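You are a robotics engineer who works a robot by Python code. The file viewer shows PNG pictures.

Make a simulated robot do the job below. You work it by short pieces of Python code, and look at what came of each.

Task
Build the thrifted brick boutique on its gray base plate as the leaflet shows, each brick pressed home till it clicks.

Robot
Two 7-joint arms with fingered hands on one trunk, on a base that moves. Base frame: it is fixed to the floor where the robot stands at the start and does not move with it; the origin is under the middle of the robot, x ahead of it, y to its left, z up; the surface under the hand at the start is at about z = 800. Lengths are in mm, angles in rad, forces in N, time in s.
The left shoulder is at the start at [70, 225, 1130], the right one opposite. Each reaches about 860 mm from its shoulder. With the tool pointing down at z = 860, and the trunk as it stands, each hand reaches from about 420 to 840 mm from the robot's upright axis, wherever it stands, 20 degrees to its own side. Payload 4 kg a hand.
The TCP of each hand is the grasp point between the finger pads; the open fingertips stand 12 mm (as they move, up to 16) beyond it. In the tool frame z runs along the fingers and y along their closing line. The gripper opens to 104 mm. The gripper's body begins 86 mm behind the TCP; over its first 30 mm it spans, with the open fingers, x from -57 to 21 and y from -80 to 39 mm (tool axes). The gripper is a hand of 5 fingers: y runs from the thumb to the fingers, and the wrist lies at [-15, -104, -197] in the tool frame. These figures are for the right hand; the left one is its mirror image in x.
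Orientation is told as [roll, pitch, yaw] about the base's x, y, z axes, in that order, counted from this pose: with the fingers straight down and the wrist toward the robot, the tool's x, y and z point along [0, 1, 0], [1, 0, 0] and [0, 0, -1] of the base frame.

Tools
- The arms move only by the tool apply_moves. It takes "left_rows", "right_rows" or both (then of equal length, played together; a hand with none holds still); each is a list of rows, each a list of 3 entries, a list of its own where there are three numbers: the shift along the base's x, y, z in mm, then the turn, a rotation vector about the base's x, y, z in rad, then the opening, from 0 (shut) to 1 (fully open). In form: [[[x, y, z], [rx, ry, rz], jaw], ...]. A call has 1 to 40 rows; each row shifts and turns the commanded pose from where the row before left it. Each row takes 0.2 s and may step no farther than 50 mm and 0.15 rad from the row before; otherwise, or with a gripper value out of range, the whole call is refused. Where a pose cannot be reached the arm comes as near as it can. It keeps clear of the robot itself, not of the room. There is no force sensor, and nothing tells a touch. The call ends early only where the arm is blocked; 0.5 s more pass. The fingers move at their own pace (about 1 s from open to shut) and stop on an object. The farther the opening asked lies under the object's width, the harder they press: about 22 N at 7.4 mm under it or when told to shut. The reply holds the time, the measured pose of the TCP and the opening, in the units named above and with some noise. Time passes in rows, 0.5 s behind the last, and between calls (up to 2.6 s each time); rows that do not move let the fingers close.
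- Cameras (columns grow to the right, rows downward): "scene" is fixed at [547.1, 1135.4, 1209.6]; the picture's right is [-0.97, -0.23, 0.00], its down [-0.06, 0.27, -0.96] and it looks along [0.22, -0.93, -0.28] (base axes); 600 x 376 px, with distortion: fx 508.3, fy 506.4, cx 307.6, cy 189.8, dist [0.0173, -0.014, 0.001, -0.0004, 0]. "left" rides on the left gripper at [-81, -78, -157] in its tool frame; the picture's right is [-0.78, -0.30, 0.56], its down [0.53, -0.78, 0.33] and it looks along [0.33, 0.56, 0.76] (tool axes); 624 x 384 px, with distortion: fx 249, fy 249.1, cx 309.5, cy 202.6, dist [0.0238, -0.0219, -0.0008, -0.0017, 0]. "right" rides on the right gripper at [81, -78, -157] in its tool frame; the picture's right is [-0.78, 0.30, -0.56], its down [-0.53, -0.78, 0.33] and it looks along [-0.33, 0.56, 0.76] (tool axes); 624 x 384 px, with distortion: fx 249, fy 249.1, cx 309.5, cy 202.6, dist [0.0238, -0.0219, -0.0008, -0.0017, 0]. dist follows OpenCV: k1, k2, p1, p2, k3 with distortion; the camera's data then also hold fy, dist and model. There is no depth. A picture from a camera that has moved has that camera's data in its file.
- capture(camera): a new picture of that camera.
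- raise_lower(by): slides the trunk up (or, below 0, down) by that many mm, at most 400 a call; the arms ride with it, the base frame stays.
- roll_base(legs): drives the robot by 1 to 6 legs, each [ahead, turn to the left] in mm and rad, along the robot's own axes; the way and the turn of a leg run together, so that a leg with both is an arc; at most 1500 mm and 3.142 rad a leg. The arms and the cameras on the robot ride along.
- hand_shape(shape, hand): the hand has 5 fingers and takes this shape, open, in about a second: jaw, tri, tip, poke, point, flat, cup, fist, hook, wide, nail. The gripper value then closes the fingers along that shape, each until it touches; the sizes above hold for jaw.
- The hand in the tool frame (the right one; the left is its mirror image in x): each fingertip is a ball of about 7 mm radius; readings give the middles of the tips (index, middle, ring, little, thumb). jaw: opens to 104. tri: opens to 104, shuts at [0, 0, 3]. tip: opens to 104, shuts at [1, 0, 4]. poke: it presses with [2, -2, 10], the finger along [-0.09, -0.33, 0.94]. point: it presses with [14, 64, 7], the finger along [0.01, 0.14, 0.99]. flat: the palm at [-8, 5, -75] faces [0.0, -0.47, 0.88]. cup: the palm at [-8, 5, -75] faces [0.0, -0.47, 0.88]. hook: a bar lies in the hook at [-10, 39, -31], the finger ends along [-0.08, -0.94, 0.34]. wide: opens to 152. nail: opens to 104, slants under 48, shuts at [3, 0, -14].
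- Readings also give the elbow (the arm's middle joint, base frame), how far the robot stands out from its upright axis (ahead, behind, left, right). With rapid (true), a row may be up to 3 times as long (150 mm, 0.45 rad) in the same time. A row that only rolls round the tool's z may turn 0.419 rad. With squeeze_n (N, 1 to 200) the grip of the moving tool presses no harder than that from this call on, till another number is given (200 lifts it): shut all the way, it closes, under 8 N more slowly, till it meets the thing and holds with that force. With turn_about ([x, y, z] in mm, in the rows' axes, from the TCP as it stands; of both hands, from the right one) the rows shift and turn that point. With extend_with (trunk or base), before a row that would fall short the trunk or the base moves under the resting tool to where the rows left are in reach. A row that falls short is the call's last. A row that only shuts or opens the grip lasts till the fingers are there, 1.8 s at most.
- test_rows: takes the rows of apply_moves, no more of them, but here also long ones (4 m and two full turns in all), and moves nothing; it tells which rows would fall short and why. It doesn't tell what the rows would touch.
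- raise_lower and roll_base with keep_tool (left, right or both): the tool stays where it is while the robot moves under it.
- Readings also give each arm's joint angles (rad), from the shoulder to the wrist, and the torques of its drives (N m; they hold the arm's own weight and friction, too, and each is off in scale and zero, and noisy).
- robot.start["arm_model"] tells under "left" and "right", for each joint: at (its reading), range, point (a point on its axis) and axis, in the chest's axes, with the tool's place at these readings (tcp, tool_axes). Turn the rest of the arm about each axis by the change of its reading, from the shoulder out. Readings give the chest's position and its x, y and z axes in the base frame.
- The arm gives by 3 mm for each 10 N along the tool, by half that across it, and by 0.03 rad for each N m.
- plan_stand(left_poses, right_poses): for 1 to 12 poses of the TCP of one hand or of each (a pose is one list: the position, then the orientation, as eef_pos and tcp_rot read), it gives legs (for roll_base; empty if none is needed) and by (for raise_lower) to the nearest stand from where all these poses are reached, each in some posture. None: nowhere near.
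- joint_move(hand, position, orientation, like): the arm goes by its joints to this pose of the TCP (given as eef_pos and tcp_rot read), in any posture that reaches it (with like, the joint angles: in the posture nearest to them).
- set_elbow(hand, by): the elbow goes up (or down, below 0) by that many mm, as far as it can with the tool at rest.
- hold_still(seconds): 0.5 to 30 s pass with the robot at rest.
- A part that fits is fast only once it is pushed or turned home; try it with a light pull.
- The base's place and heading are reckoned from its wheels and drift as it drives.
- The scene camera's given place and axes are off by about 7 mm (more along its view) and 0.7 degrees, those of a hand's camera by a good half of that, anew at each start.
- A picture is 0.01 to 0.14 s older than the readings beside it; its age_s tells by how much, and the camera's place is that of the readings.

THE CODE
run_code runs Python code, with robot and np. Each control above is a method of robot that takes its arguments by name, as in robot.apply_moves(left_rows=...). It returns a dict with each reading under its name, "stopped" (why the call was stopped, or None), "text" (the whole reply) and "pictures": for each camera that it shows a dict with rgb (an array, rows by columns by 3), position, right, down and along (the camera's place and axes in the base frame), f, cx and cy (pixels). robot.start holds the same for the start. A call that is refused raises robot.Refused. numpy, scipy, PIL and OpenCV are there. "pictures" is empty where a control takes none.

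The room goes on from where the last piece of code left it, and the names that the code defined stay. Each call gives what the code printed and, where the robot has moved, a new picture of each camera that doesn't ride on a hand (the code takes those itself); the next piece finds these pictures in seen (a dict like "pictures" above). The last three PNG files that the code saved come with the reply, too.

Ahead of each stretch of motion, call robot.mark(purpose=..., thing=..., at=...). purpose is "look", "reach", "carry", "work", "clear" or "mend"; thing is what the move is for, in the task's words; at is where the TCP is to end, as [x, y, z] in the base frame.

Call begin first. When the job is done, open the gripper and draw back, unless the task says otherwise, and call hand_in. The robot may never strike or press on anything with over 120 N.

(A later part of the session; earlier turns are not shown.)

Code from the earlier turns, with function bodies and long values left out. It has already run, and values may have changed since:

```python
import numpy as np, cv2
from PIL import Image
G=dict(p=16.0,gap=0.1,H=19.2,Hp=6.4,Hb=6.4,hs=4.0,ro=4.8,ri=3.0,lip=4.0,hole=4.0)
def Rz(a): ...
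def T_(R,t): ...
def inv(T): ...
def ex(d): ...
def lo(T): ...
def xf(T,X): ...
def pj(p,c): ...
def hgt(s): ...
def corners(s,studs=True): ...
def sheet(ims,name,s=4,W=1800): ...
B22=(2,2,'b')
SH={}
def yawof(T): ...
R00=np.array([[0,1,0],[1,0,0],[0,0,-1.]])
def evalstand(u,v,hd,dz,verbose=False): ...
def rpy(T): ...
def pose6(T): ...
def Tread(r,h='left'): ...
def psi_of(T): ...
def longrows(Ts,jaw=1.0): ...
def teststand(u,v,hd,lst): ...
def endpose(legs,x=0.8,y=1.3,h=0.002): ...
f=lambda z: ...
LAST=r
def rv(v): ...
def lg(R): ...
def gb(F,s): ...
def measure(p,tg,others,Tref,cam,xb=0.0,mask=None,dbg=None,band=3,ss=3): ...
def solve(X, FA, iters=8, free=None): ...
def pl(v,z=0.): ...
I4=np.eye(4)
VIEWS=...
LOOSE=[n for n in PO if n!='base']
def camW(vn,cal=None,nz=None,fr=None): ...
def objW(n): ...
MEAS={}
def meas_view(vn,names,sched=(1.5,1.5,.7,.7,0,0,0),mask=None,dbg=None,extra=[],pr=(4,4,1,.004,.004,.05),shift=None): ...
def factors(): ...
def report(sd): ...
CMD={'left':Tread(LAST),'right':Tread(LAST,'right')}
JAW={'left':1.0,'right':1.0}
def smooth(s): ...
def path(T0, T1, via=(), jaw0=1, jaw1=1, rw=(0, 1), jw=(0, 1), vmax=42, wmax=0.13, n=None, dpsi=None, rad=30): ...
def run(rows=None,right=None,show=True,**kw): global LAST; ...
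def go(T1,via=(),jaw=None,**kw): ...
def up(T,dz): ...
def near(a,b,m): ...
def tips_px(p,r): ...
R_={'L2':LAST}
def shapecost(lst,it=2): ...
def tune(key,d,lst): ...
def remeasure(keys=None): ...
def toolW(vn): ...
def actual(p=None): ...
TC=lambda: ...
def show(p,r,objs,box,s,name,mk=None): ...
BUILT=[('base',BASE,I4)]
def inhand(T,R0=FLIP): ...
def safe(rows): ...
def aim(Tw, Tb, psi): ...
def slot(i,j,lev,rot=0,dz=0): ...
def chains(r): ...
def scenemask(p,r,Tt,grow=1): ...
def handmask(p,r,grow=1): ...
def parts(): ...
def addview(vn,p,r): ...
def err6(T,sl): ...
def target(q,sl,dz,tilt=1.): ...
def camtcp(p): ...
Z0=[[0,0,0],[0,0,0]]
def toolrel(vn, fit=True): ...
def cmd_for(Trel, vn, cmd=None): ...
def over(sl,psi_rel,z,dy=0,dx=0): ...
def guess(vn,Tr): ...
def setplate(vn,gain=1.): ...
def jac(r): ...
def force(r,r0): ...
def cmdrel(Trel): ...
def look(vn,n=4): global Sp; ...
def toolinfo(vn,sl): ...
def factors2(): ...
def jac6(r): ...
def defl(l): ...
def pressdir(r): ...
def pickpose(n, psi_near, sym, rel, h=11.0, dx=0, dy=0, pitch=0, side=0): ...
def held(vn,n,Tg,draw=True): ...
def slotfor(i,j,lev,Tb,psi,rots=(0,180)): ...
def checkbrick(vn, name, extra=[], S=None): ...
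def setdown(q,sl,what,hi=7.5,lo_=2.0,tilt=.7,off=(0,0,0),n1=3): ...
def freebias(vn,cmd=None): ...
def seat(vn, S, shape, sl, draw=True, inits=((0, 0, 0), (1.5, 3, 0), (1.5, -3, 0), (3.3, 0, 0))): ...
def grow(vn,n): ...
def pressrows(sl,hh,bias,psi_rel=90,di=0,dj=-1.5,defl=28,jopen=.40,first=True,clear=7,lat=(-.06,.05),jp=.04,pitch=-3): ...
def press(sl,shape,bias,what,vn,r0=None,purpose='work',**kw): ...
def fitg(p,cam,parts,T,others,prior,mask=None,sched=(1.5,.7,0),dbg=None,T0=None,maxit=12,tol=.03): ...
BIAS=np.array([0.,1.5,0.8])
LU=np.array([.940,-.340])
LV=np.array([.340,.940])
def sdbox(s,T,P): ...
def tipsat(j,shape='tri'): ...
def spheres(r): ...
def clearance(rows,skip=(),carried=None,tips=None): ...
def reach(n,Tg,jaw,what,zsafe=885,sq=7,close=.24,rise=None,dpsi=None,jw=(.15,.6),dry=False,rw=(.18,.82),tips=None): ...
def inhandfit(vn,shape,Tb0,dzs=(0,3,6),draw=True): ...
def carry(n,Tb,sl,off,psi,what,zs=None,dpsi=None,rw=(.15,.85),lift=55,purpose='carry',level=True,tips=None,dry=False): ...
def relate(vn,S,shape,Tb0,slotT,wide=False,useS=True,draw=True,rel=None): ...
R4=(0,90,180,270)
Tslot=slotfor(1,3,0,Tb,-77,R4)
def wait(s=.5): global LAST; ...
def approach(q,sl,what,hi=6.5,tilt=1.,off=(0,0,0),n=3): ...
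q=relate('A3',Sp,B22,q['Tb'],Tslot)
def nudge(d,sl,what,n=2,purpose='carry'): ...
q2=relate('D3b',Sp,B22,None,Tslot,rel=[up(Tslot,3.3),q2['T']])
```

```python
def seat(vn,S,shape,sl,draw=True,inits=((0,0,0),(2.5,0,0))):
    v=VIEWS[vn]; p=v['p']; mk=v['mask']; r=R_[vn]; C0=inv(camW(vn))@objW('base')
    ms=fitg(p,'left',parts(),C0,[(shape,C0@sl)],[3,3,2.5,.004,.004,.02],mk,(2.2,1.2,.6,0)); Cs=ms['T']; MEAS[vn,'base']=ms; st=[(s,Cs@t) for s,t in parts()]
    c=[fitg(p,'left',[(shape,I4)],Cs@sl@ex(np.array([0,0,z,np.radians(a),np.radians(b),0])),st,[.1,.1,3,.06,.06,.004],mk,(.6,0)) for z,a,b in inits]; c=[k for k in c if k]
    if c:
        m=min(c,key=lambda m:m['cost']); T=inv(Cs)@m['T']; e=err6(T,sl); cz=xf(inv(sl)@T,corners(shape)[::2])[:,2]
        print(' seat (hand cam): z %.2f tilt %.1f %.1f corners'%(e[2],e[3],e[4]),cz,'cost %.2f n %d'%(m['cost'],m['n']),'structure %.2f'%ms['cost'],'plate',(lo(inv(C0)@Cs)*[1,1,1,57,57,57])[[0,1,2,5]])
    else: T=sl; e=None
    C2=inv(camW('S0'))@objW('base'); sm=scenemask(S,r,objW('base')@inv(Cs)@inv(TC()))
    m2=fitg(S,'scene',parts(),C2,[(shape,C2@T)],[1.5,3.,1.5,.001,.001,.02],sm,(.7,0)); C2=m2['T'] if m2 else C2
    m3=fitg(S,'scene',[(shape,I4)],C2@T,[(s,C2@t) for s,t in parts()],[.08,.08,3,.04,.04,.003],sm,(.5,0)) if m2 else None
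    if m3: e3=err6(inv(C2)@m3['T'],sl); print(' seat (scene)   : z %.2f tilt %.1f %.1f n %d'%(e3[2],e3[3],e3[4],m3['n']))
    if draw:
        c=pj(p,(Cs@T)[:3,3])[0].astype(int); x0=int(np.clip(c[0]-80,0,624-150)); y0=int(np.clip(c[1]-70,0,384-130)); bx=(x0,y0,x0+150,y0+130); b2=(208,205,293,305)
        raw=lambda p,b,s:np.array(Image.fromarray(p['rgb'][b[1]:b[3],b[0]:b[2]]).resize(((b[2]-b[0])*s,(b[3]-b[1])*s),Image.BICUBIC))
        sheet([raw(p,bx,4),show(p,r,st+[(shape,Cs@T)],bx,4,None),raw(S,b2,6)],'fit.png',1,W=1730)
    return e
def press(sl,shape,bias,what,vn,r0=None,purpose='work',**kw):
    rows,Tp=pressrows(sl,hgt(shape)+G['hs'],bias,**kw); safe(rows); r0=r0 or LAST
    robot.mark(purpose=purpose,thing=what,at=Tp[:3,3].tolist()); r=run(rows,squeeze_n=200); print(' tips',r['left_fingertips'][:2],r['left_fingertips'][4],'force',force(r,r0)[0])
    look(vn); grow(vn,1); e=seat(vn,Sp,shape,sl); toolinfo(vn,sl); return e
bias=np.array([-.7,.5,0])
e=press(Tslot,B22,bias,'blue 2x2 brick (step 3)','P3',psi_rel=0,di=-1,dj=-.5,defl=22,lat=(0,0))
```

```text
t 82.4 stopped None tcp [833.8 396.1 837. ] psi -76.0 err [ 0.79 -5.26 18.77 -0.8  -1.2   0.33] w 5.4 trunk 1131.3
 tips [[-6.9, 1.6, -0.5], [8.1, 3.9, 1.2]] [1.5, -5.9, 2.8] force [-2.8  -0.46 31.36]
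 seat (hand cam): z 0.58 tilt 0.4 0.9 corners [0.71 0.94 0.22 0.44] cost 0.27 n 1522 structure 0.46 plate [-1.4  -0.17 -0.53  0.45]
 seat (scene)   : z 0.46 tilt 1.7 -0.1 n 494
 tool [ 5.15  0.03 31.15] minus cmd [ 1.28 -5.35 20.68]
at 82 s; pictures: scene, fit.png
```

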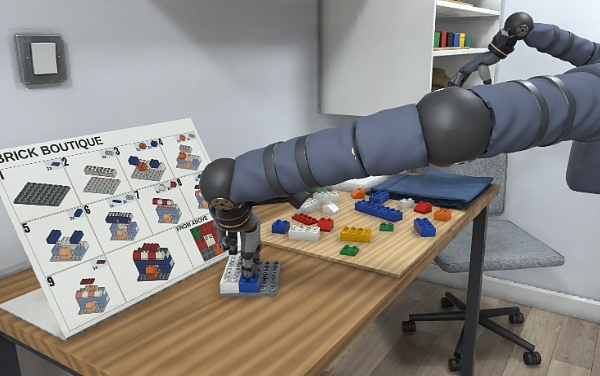

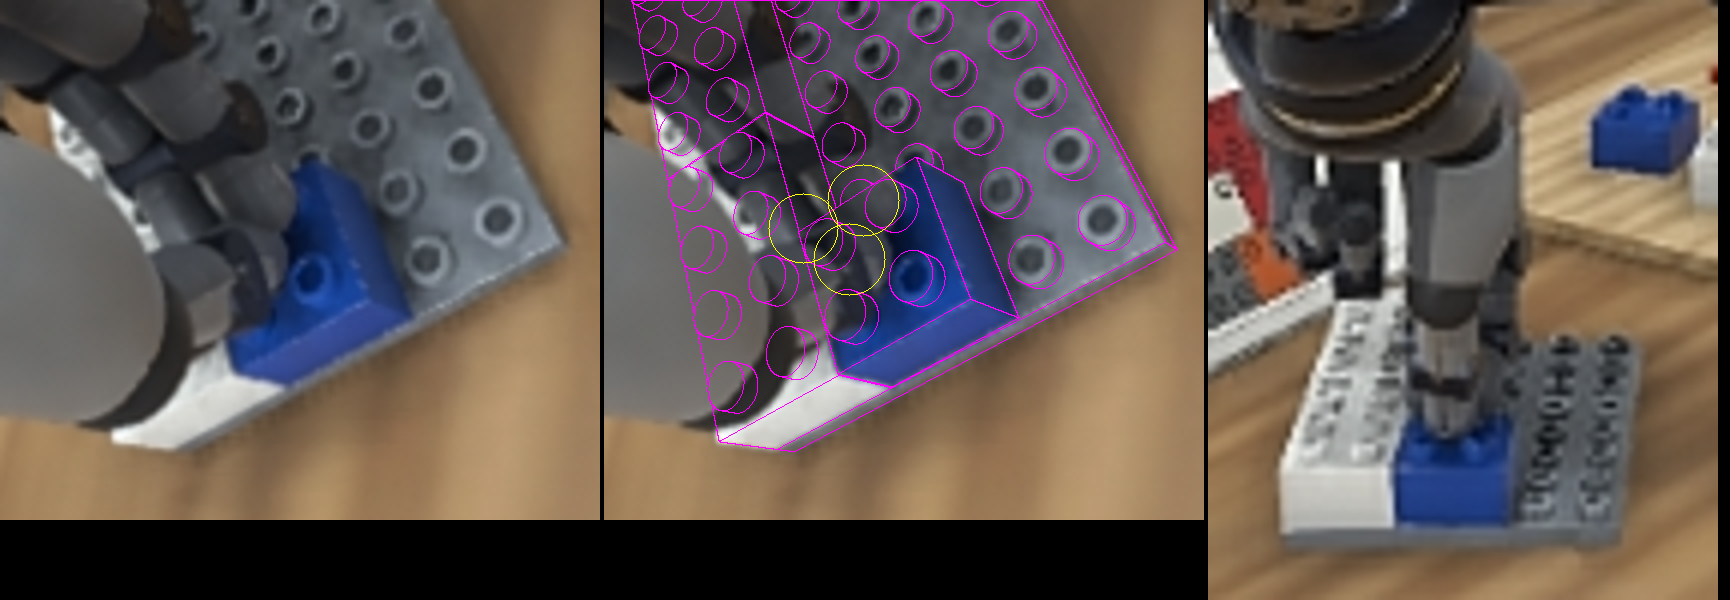

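```python
BUILT.append(('b22a',B22,Tslot)); setplate('P3',.5)
Tg=pickpose('b22b',-90,90,0,dx=-1.5); print(Tg[:3,3],psi_of(Tg))
r=reach('b22b',Tg,.46,'blue 2x2 brick (step 3)',zsafe=890,close=0.)
Tb=held('G4','b22b',Tg)
```

```text
[859.82 128.24 824.06] -94.7540568505996
 clearance {'leaflet': 49.0, 'built w1': -1.9, 'built w3': 13.5}
Traceback (most recent call last):
  File "code59", line 4, in <module>
    r=reach('b22b',Tg,.46,'blue 2x2 brick (step 3)',zsafe=890,close=0.)
  File "code51", line 37, in reach
    c=clearance(rows,skip=(n,BUILT[-1][0]),tips=tips); assert min(c.values())>1.5 or dry
                                                              ^^^^^^^^^^^^^^^^^^^^^^^^^^
AssertionError
at 82 s; pictures: none, as the robot has not moved
```

```python
_cl=clearance
def clearance(rows,skip=(),carried=None,tips=None):
    T=CMD['left'].copy(); out={}; za=LAST['left_eef_pos'][2]; rising=za-T[2,3]>3
    for d,w,j in rows:
        for f in range(2):
            T=T_(rv(np.array(w)/2)@T[:3,:3],T[:3,3]+np.array(d)/2); P,R=spheres(tips or tipsat(max(j,.05)))
            if rising and T[2,3]<za+4: continue
            rising=False
            if carried: P=np.vstack([P,xf(carried[1],corners(carried[0]))]); R=np.r_[R,np.zeros(8)]
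            P=xf(T,P); u=P[:,:2]@LU; v=P[:,:2]@LV
            dl=np.hypot(np.maximum((777+.584*(P[:,2]-801)-u)*.864,0),np.maximum(497-v,0))-R; c={'leaflet':dl.min()}
            for n in LOOSE:
                if n not in skip: c[n]=(sdbox(SH[n],objW(n),P)-R).min()
            for n,s,t in BUILT[1:]:
                if n not in skip: c['built '+n]=(sdbox(s,objW('base')@t,P)-R).min()
            for k,x in c.items(): out[k]=min(out.get(k,1e9),x)
    print(' clearance',{k:round(float(x),1) for k,x in out.items() if x<14 or k=='leaflet'}); return out
r=reach('b22b',Tg,.46,'blue 2x2 brick (step 3)',zsafe=890,close=0.)
Tb=held('G4','b22b',Tg)
```

```text
clearance {'leaflet': 49.0, 'built w1': 10.0}
t 86.5 stopped None tcp [862.2 128.1 823.8] psi -94.7 err [ 2.38  0.16  0.54 -0.09 -0.34  0.1 ] w 17.3 trunk 1132.9
13 rows; tips [[-8.7, 13.5, 5.4], [9.6, 15.3, 5.2], [25.2, -7.1, -54.9], [35.8, -8.2, -62.2], [0.1, -23.6, 4.6]]
 in hand [-1.41 -3.99 16.47] turn [-0.1  -0.84  3.07] planned [ 1.5  0.  14.3] cost 0.28
at 87 s; pictures: scene, fit.png
```

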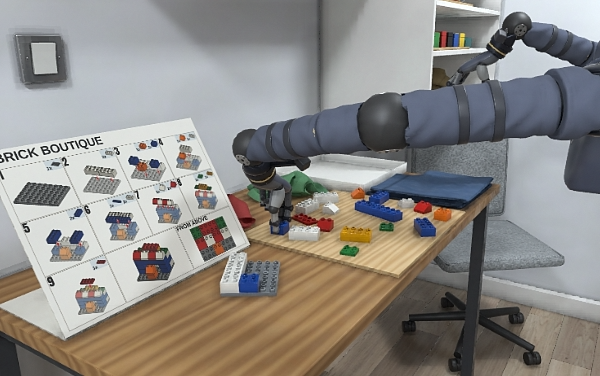

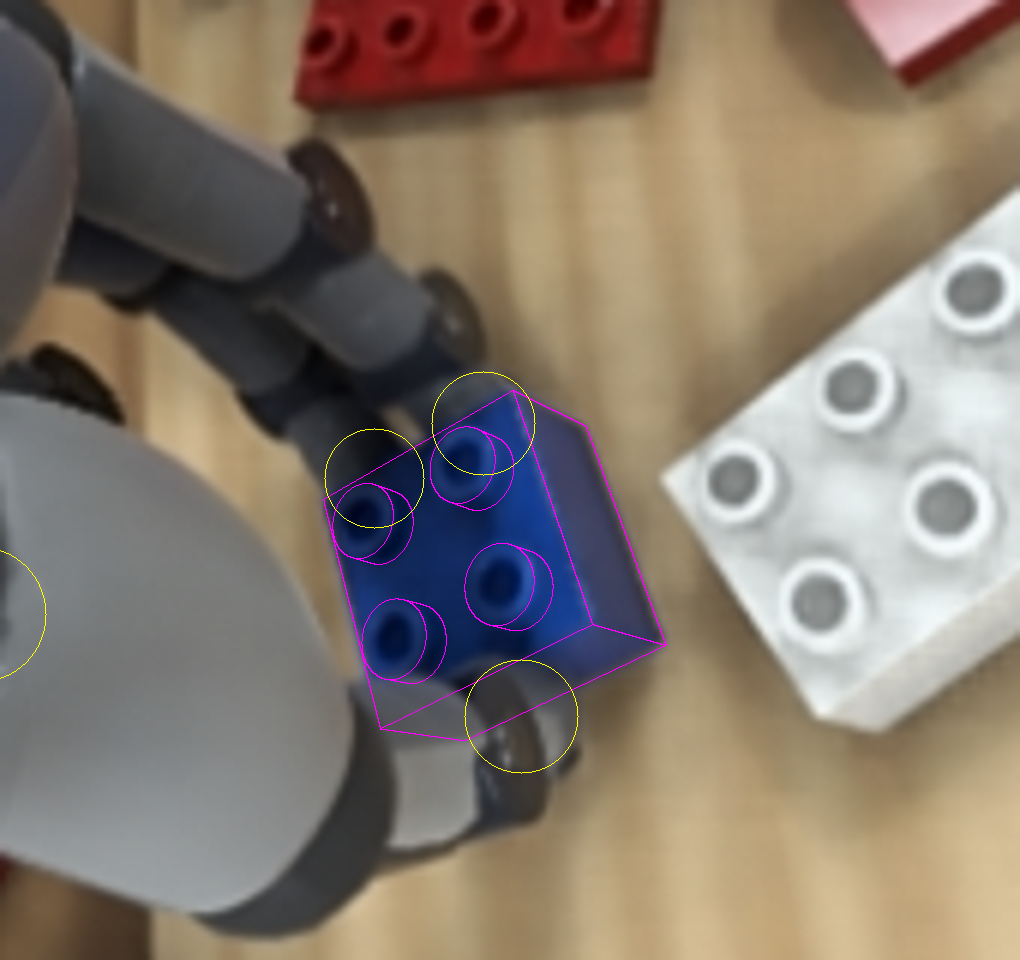

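```python
_path=path
def carry(n,Tb,sl,off,psi,what,zs=None,dpsi=None,rw=(.15,.8),lift=55,purpose='carry',tips=None,dry=False,jaw=None):
    Tw=objW('base')@T_(I4[:3,:3],off)@sl@inv(Tb); print(' hover psi %.1f'%psi_of(Tw)); assert abs((psi_of(Tw)-psi+180)%360-180)<20
    Tc=Tw.copy(); Tc[:3,3]-=BIAS; p0=CMD['left'][:3,3]; j=JAW['left']
    z1=p0[2]+lift; z2=Tc[2,3]+38 if zs is None else zs; Tm=up(Tc,9)
    if dpsi is None: dpsi=psi_of(Tc)-psi_of(CMD['left'])
    via=([np.r_[p0[:2],max(z1,z2-15)]] if lift else [])+[np.r_[Tc[:2,3],z2]]
    rows=path(CMD['left'],Tm,via,j,j,rw=rw,dpsi=dpsi,rad=28,wmax=.145,vmax=36)+[[[0,0,-6.],[0,0,0],j],[[0,0,-3.],[0,0,0],j]]
    c=clearance([[a,b,.25] for a,b,_ in rows],skip=(n,),carried=(SH[n],Tb),tips=tips or LAST); safe(rows)
    if dry: return
    assert min(c.values())>0
    robot.mark(purpose=purpose,thing=what,at=Tw[:3,3].tolist()); r=run(rows); print(len(rows),'rows; tips',r['left_fingertips'])
    if n in LOOSE: LOOSE.remove(n)
    return r
def onray(Tb,z):
    # slide a one-camera fit along its ray to a known depth
    c=TC()[:3,3]; T=Tb.copy(); T[:3,3]=c+(Tb[:3,3]-c)*(z-c[2])/(Tb[2,3]-c[2]); return T
Tb=onray(Tb,14.5); Tslot=slotfor(7,3,0,Tb,-77,R4)
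r=carry('b22b',Tb,Tslot,[0,-6,14],-77,'blue 2x2 brick (step 3)')
look('H4'); q=relate('H4',Sp,B22,Tb,Tslot,wide=True); toolinfo('H4',Tslot)
```

```text
hover psi -72.9
 clearance {'leaflet': 49.9, 'w2': 12.4, 'built w3': 3.6}
t 91.1 stopped None tcp [853.9 302.6 836.3] psi -73.1 err [ 0.65  0.57  0.81  0.05 -0.24 -0.11] w 18.1 trunk 1130.8
11 rows; tips [[-9.4, 14.5, 4.2], [8.2, 14.6, 3.7], [25.1, -4.6, -65.6], [37.2, -5.9, -71.7], [-1.8, -21.3, 2.8]]
 hand cam: [-5.97 -1.74 12.98  0.03  0.12  2.58] cost 0.30 structure cost 0.59 it 2
 scene   : [-6.94 -2.47 13.52 -0.   -0.68  2.84] cost 0.64 n 211
 fused   : [-6.59 -1.25 14.13  0.08  0.    2.68] sd [0.25 0.26 0.48] | in hand [-3.13 -4.45 14.09] | plate [0.49 0.27 1.03 0.17]
 tool [ 5.6  -3.58 28.28] minus cmd [0.29 0.66 0.55]
at 91 s; pictures: scene, fit.png
```

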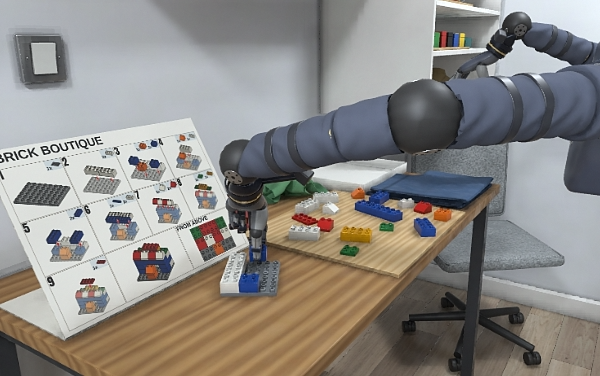

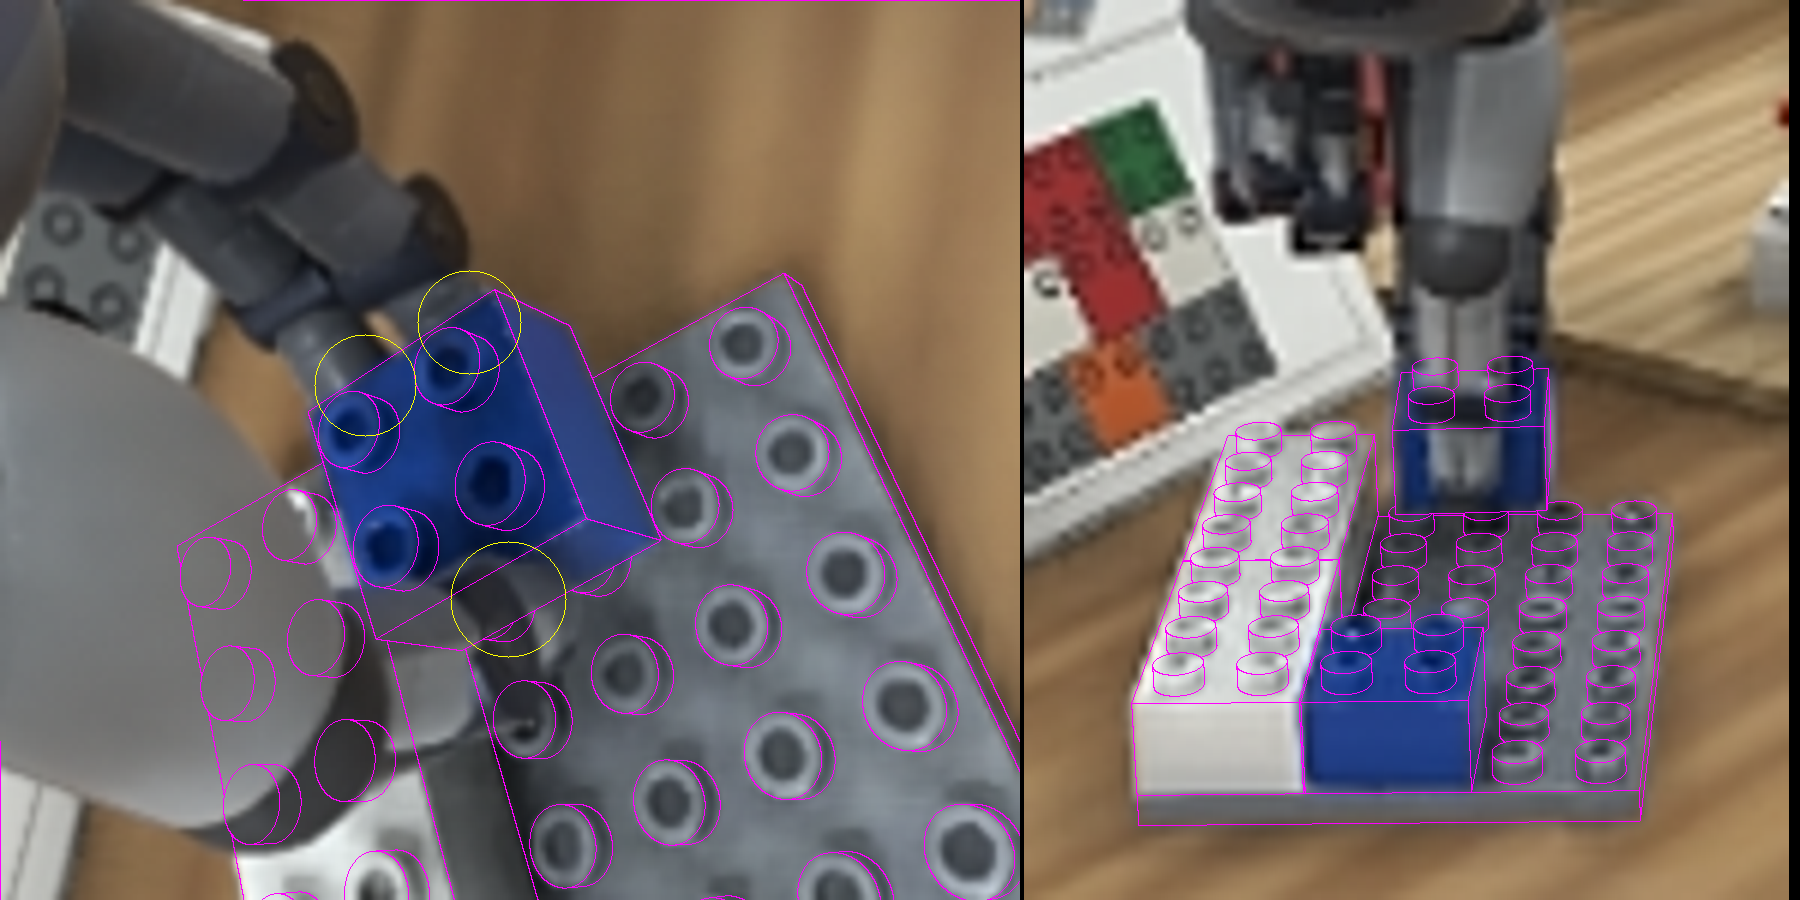

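```python
def setdown(q,sl,what,hi=7.,lo_=2.2,tilt=.8,off=(0,0,0),n1=3,hyst=.6):
    j=JAW['left']; s2=T_(I4[:3,:3],off)@sl; T1=target(q,s2,hi,tilt); d=(T1[:3,3]-CMD['left'][:3,3])[:2]; T1[:2,3]+=hyst*np.tanh(d/1.0)
    T2=up(T1,lo_-hi); rows=path(CMD['left'],T1,jaw0=j,jaw1=j,n=n1)+path(T1,T2,jaw0=j,jaw1=j,n=2)
    robot.mark(purpose='carry',thing=what,at=T2[:3,3].tolist()); r=run(rows); return r
setplate('H4',.4); b4=freebias('H4')
r=setdown(q,Tslot,'blue 2x2 brick (step 3)')
look('D4'); q2=relate('D4',Sp,B22,None,Tslot,rel=[up(Tslot,3.3)]); toolinfo('D4',Tslot)
```

```text
t 92.7 stopped None tcp [859.  304.4 825.5] psi -75.6 err [-0.77 -0.88  1.94  0.02 -0.37 -0.01] w 17.9 trunk 1130.9
 hand cam: [-0.04  0.4   2.56  0.03  1.   -2.12] cost 0.38 structure cost 0.60 it 2
 scene   : [-0.41  0.05  3.02  0.13  1.04 -1.92] cost 0.81 n 228
 fused   : [-0.31  0.62  3.06  0.06  1.01 -2.11] sd [0.38 0.35 0.67] | in hand [-2.29 -4.62 14.69] | plate [-0.35  0.03  0.14  0.21]
 tool [ 3.97  1.67 17.8 ] minus cmd [-1.31  0.12  2.  ]
at 93 s; pictures: scene, fit.png
```

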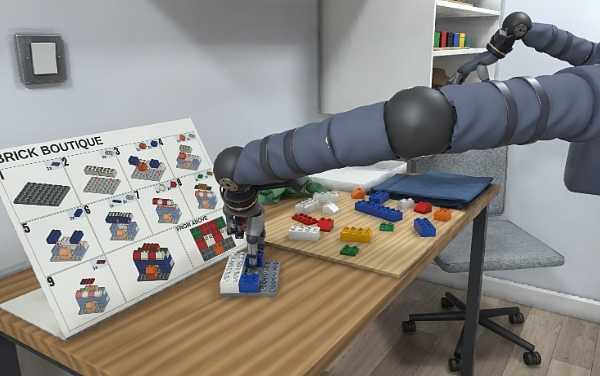

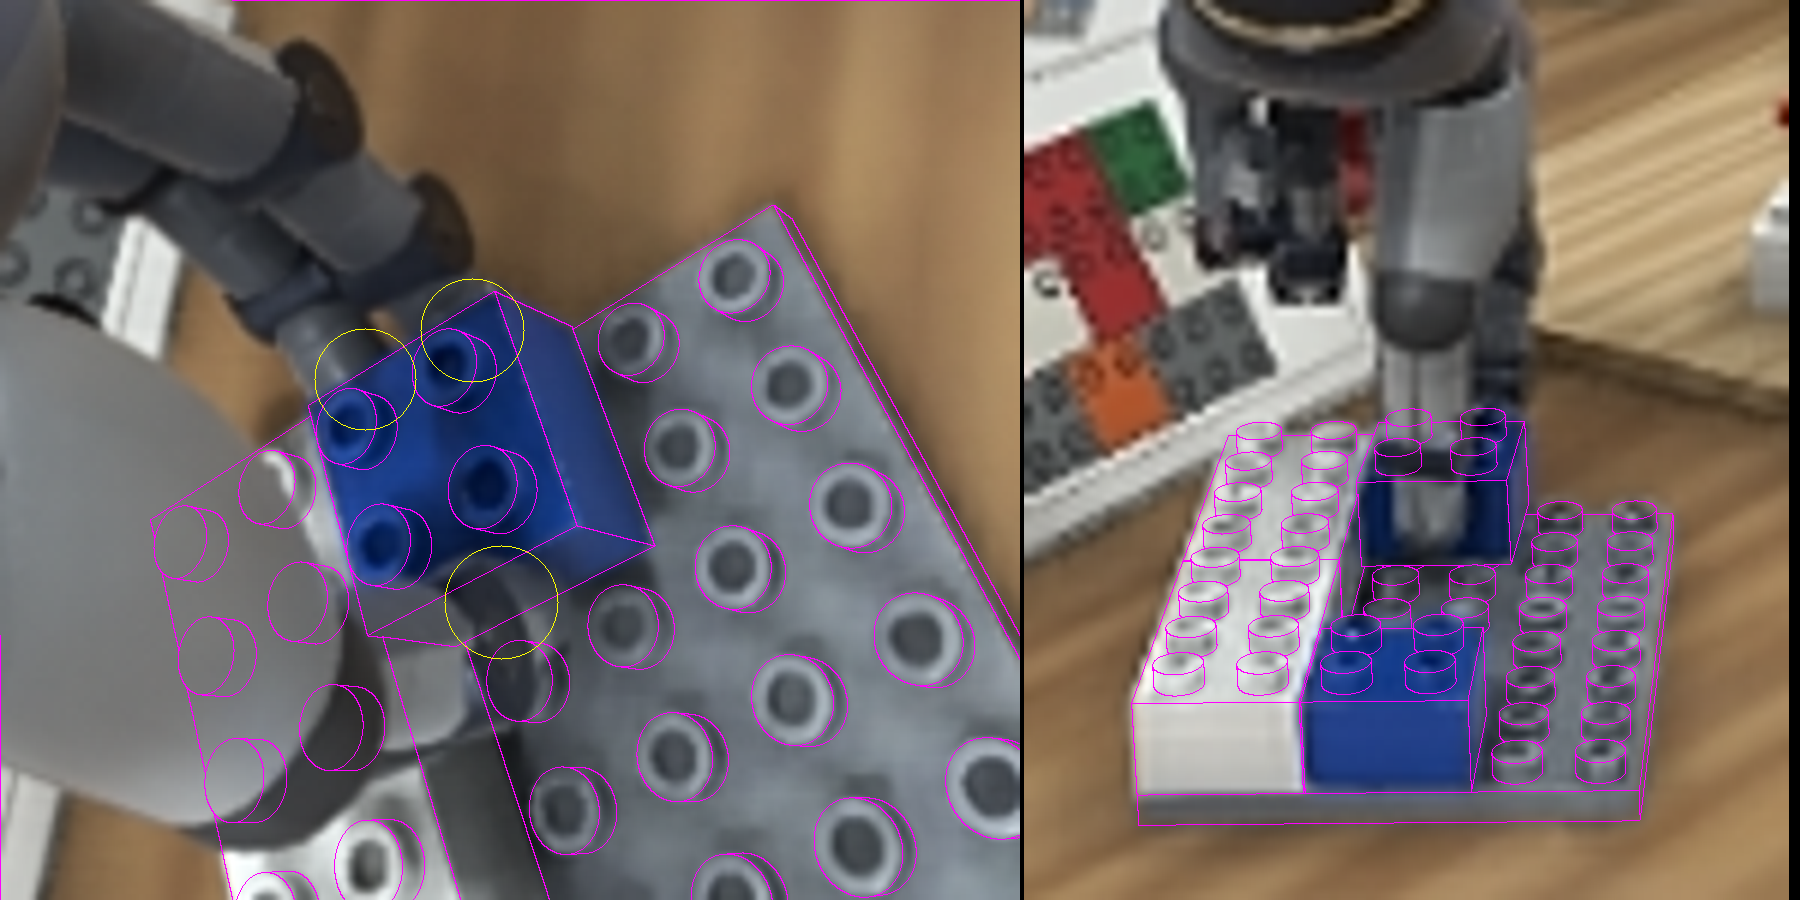

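```python
e=press(Tslot,B22,np.array([-.5,.4,.3]),'blue 2x2 brick (step 3)','P4',psi_rel=0,di=-1.5,dj=-.5,defl=24,lat=(-.04,.15),jp=.05)
checkbrick('P4','b22a',[(B22,MEAS['P4','base']['T']@Tslot)])
```

```text
t 97.3 stopped None tcp [856.4 309.  843.3] psi -75.5 err [ 1.84 -4.38 27.37 -0.92 -1.41  0.5 ] w 5.5 trunk 1130.6
 tips [[-7.6, 5.1, 1.8], [9.6, 8.2, 2.7]] [0.0, -5.4, 0.7] force [-2.51  2.62 37.74]
 seat (hand cam): z 2.15 tilt -0.7 0.6 corners [2.49 2.12 2.18 1.81] cost 0.24 n 1393 structure 0.59 plate [ 0.2   1.06 -0.45  0.1 ]
 seat (scene)   : z 3.80 tilt 0.3 -2.4 n 427
 tool [-0.22 -0.53 36.26] minus cmd [ 0.74 -4.45 28.1 ]
 check b22a [ 0.14  0.04  0.52 -0.02 -0.72  0.25] n 1326
at 97 s; pictures: scene, fit.png
```

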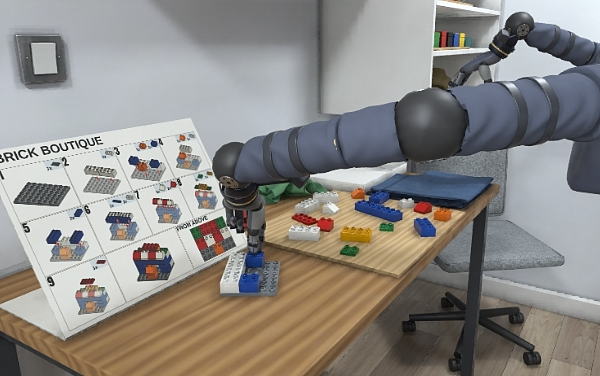

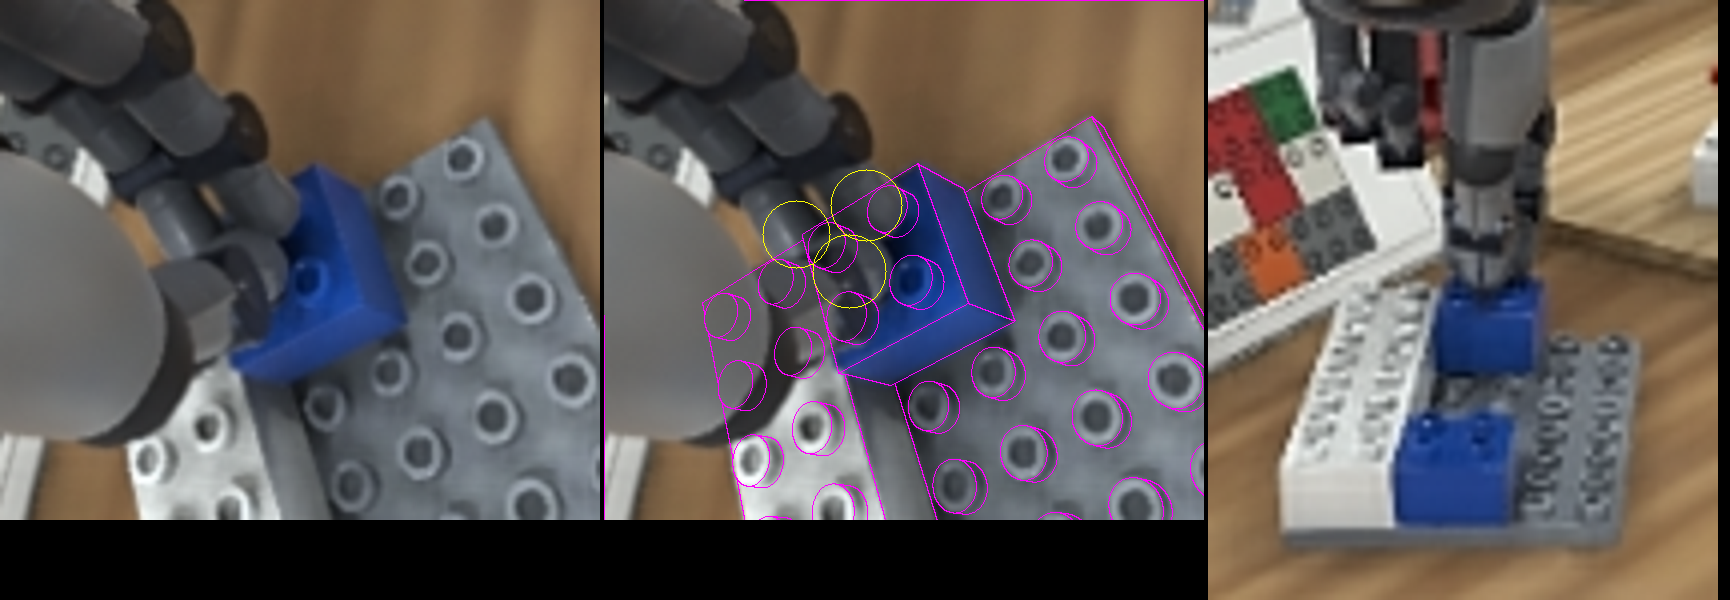

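```python
q=relate('P4',Sp,B22,None,Tslot,rel=[up(Tslot,4),up(Tslot,4)@ex(np.array([-1.5,0,0,0,0,0.]))])
```

```text
hand cam: [-0.13  0.54  3.09 -0.27  0.02 -2.49] cost 0.22 structure cost 0.58 it 1
 scene   : [-0.75  0.37  3.03 -0.65  0.24 -2.38] cost 0.64 n 435
 fused   : [-0.31  0.66  3.32 -0.33  0.06 -2.49] sd [0.28 0.28 0.53] | in hand [-0.38 -2.84 32.83] | plate [ 0.2   1.05 -0.45  0.1 ]
at 97 s; pictures: fit.png
```

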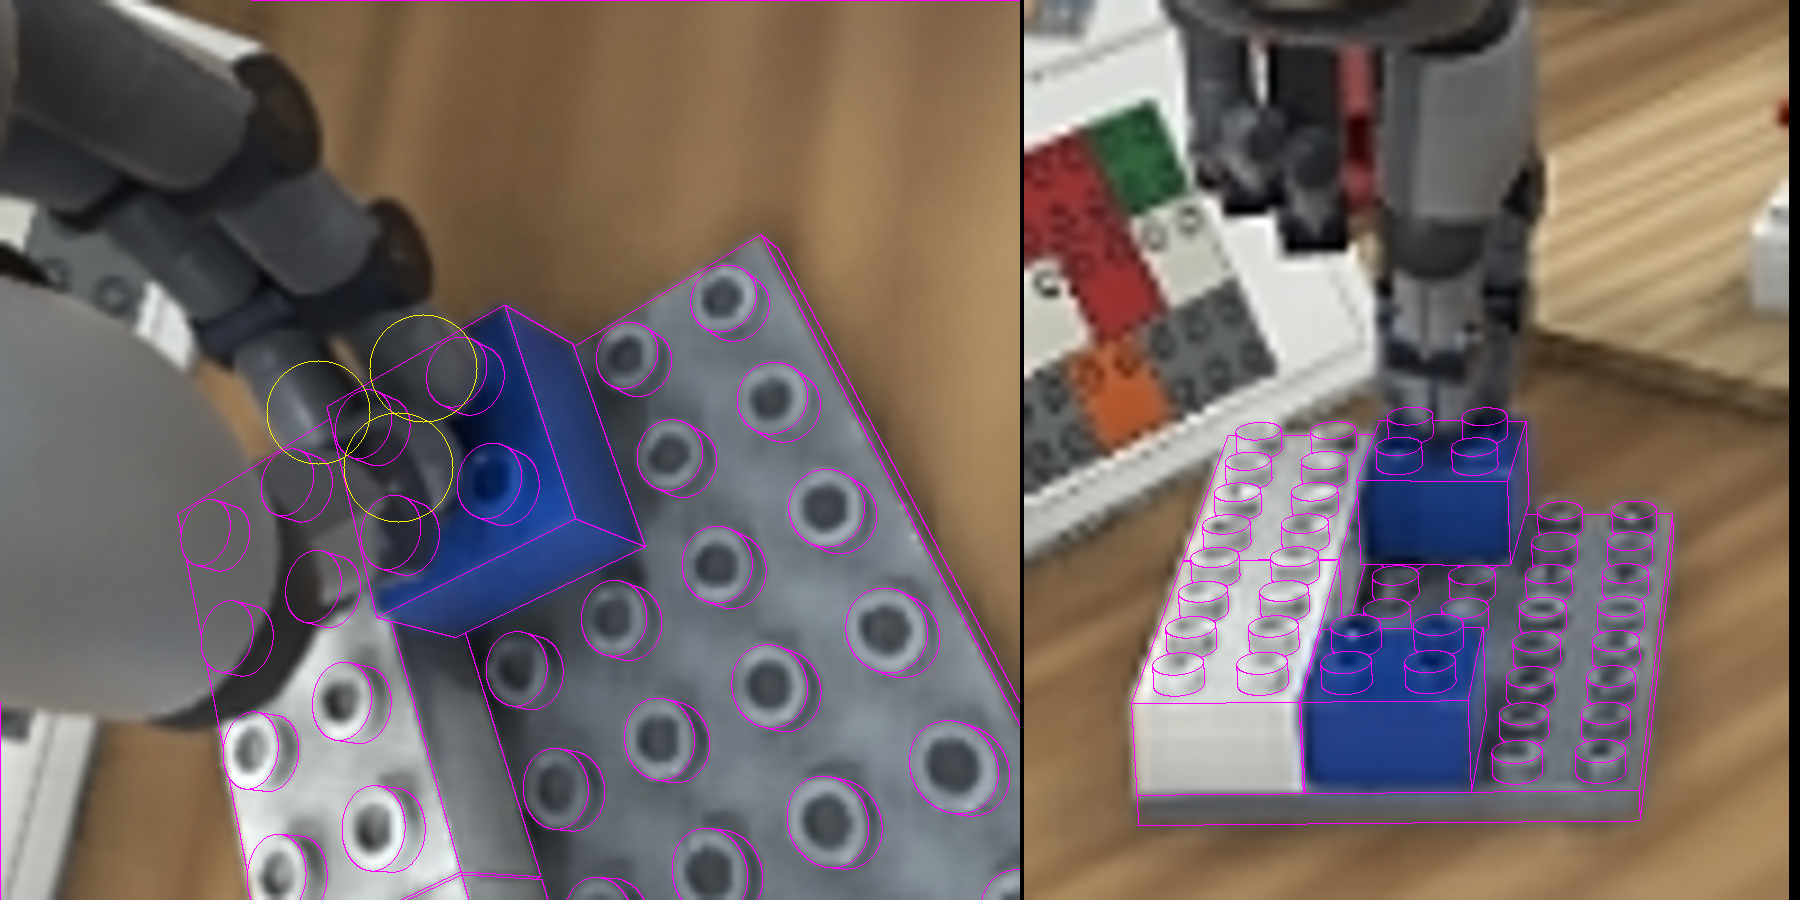

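```python
def twist(deg,d,sl,what,n=4,dz=0):
    T1=CMD['left'].copy(); T1[:3,:3]=Rz(np.radians(deg))@T1[:3,:3]; T1[:3,3]+=(objW('base')@sl)[:3,:3]@np.array(d,float)+[0,0,dz]; j=JAW['left']
    robot.mark(purpose='work',thing=what,at=T1[:3,3].tolist()); return run(path(CMD['left'],T1,jaw0=j,jaw1=j,n=n))
r=twist(6,[.3,-1.2,0],Tslot,'blue 2x2 brick (step 3)',dz=3)
look('P4b'); grow('P4b',1); q=relate('P4b',Sp,B22,None,Tslot,rel=[Tslot,q['T']]); toolinfo('P4b',Tslot)
```

```text
t 98.6 stopped None tcp [857.5 305.8 844.4] psi -69.7 err [ 2.35 -6.48 25.47 -0.41 -1.31  0.34] w 5.4 trunk 1130.1
 hand cam: [ 0.37  0.56  2.94 -1.72  0.82 -2.55] cost 0.27 structure cost 0.61 it 1
 scene   : [-0.52  0.16  2.53 -2.    0.87 -2.35] cost 0.78 n 442
 fused   : [ 0.13  0.72  3.29 -1.76  0.79 -2.56] sd [0.3  0.24 0.54] | in hand [-0.65 -5.75 33.85] | plate [-0.81  0.76 -1.24  0.17]
 tool [ 2.71  0.51 37.46] minus cmd [ 1.88 -5.95 26.29]
at 99 s; pictures: scene, fit.png
```

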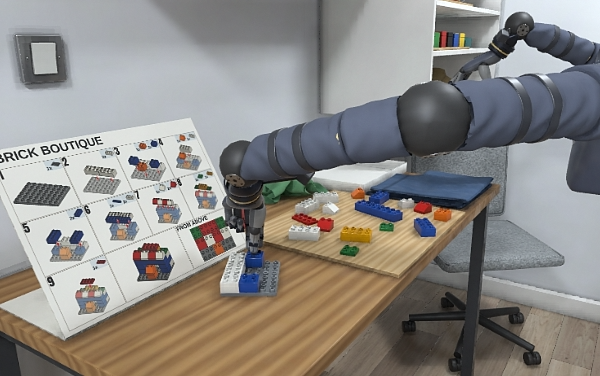

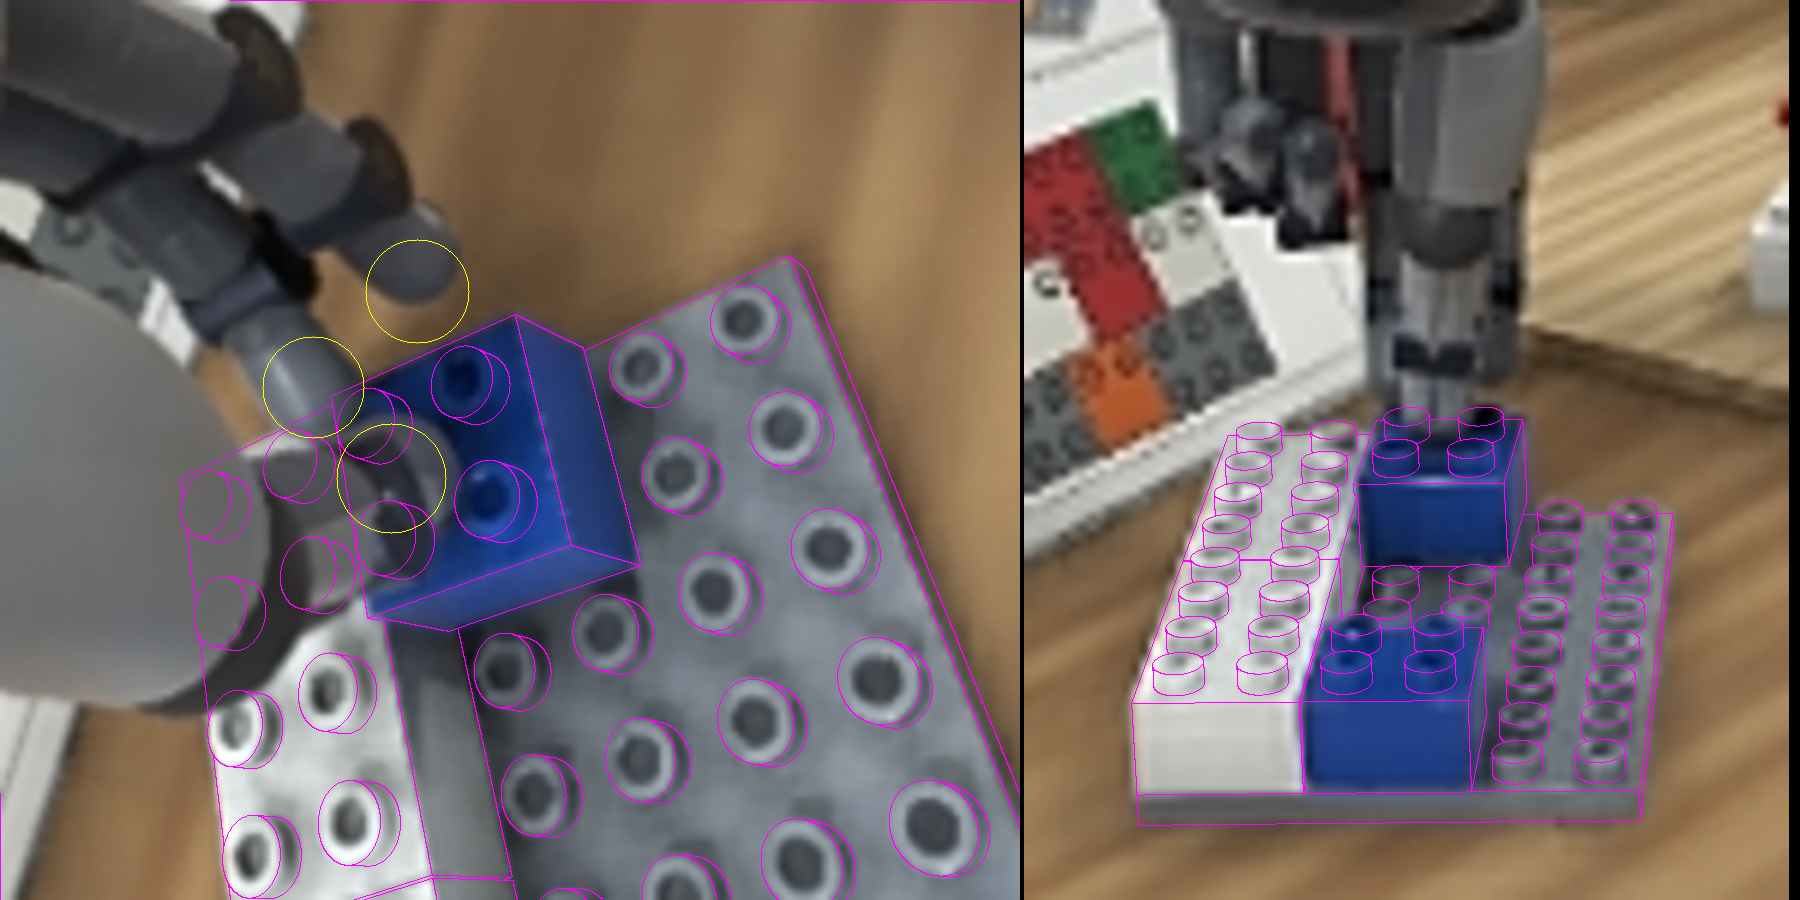

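```python
def regrip(sl,Tnow,bias,what,psi_rel,h=11,dy=4.,dx=-1.5,jopen=.46,top=None):
    Tr=Tnow@T_(Rz(np.radians(psi_rel)-yawof(sl))@R00,[0,0,h])@T_(I4[:3,:3],[dx,dy,-3.3]); Tg=objW('base')@Tr; Tc=Tg.copy(); Tc[:3,3]-=bias
    Ta=up(Tc,top or 27); p0=CMD['left'][:3,3]; j=JAW['left']
    rows=path(CMD['left'],Ta,[np.r_[p0[:2],Ta[2,3]]],j,j,n=3,rw=(.7,1),rad=3)+[Z0+[jopen]]+path(Ta,Tc,jaw0=jopen,jaw1=jopen,n=3)+[Z0+[0.]]
    safe(rows); robot.mark(purpose='mend',thing=what,at=Tg[:3,3].tolist()); r=run(rows,squeeze_n=6); print(' tips',r['left_fingertips']); return r
Tn=Tslot@ex(np.array([0,.7,3.3,0,0,0.]))
r=regrip(Tslot,Tn,np.array([0,0,.5]),'blue 2x2 brick (step 3)',0)
look('D4b'); q=relate('D4b',Sp,B22,None,Tslot,rel=[up(Tslot,3.3),q['T']]); toolinfo('D4b',Tslot)
```

```text
t 102.5 stopped None tcp [857.3 306.6 826.2] psi -76.0 err [ 2.08  1.32  1.34 -0.01 -0.18 -0.03] w 27.8 trunk 1130.2
 tips [[-8.8, 18.7, 4.5], [8.0, 20.1, 3.9], [25.1, -6.9, -55.7], [35.8, -8.2, -62.5], [0.7, -23.9, 2.2]]
 hand cam: [ 0.86 -0.44  2.22  1.71 -0.24  0.22] cost 0.33 structure cost 0.61 it 1
 scene   : [ 0.33 -0.32  1.51  1.66 -0.5   0.38] cost 0.73 n 244
 fused   : [ 0.81 -0.41  2.28  1.71 -0.3   0.24] sd [0.38 0.4  0.74] | in hand [ 1.29 -3.61 16.98] | plate [-2.34  2.03 -0.52 -0.21]
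 tool [ 3.97 -0.52 19.27] minus cmd [ 1.11 -0.41  2.17]
at 102 s; pictures: scene, fit.png
```

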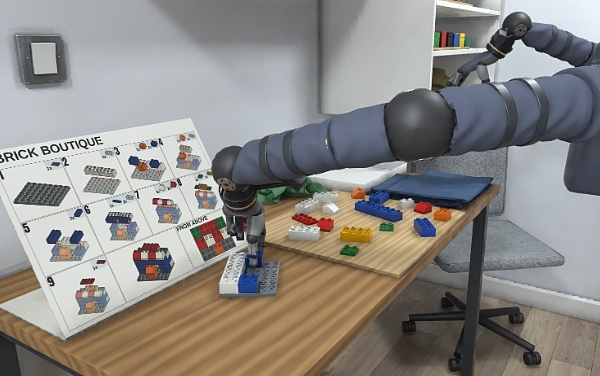

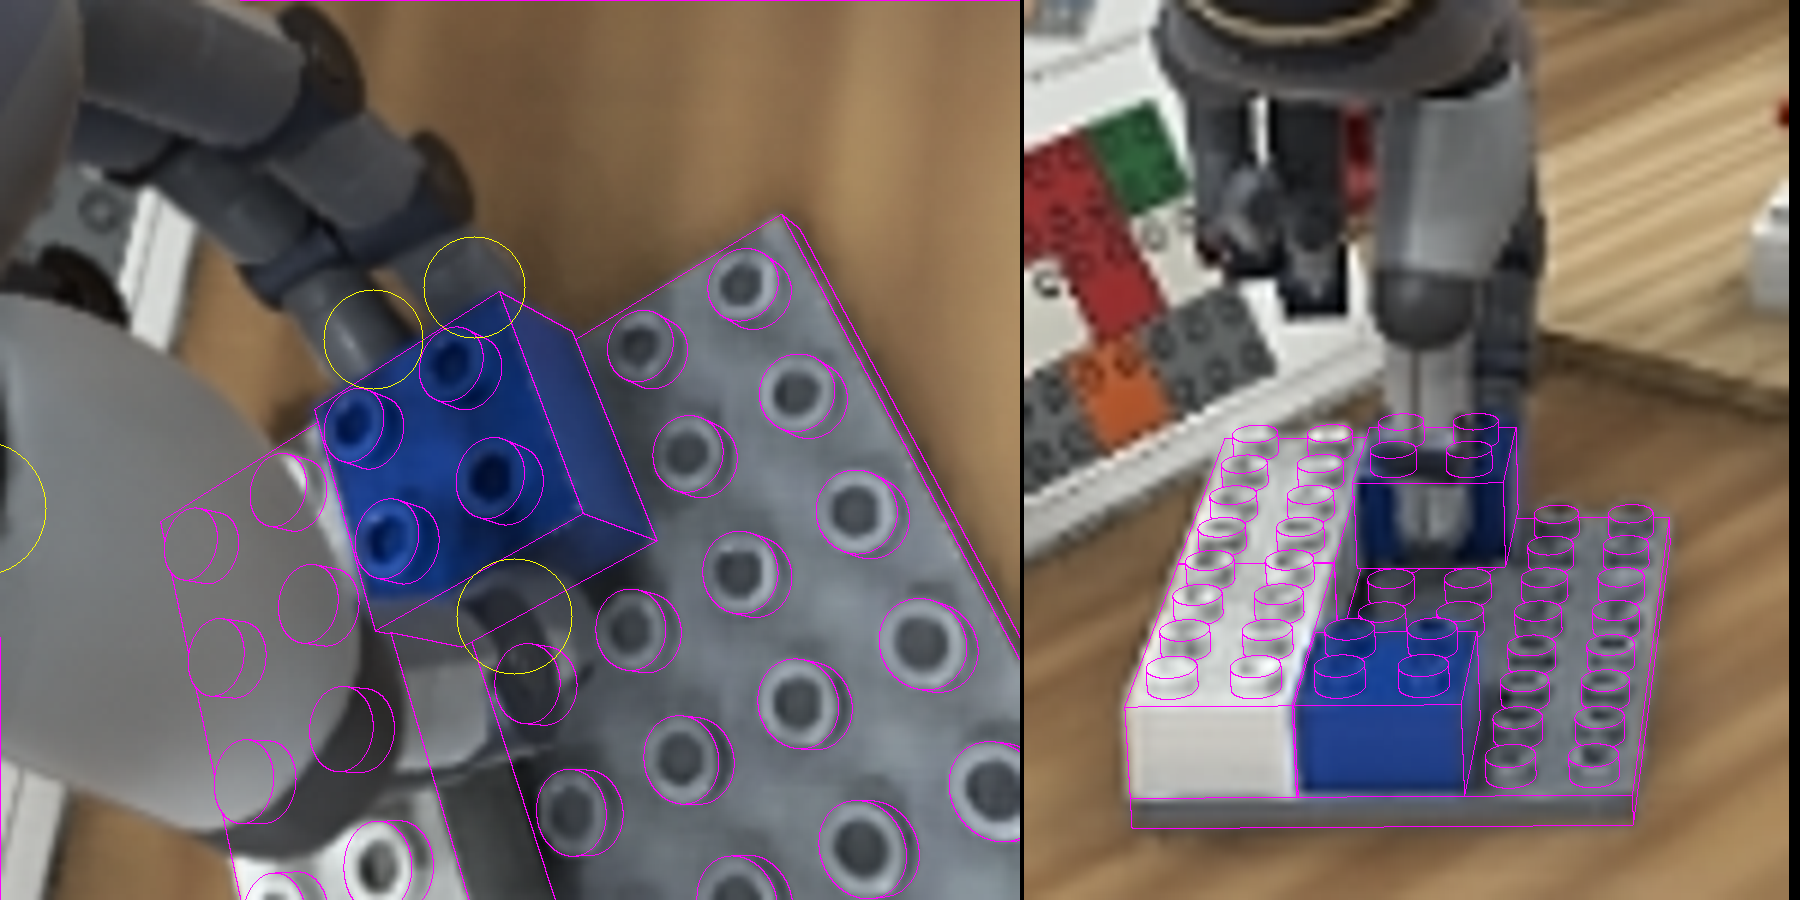

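```python
setplate('D4b',.7); b=freebias('D4b'); print(b)
e=press(Tslot,B22,np.array([b[0]*.6,b[1]*.6,.5]),'blue 2x2 brick (step 3)','P4c',psi_rel=0,di=-1.5,dj=-.5,defl=24,lat=(-.04,.15),jp=.035)
```

```text
[1.97 1.49 2.17]
t 107.4 stopped None tcp [855.9 309.7 840.2] psi -75.9 err [ 2.15 -5.09 24.47 -1.61 -1.29  0.3 ] w 2.7 trunk 1129.6
 tips [[-8.5, 5.3, 2.4], [8.7, 7.7, 2.8]] [0.6, -9.9, 3.5] force [-1.49 -3.21 38.21]
 seat (hand cam): z 0.66 tilt 0.1 0.6 corners [0.8  0.86 0.46 0.53] cost 0.33 n 1146 structure 0.58 plate [ 0.56 -0.02 -0.62 -0.16]
 seat (scene)   : z -1.05 tilt -0.4 0.1 n 372
 tool [-0.06 -1.71 32.7 ] minus cmd [ 1.31 -4.4  24.74]
at 107 s; pictures: scene, fit.png
```

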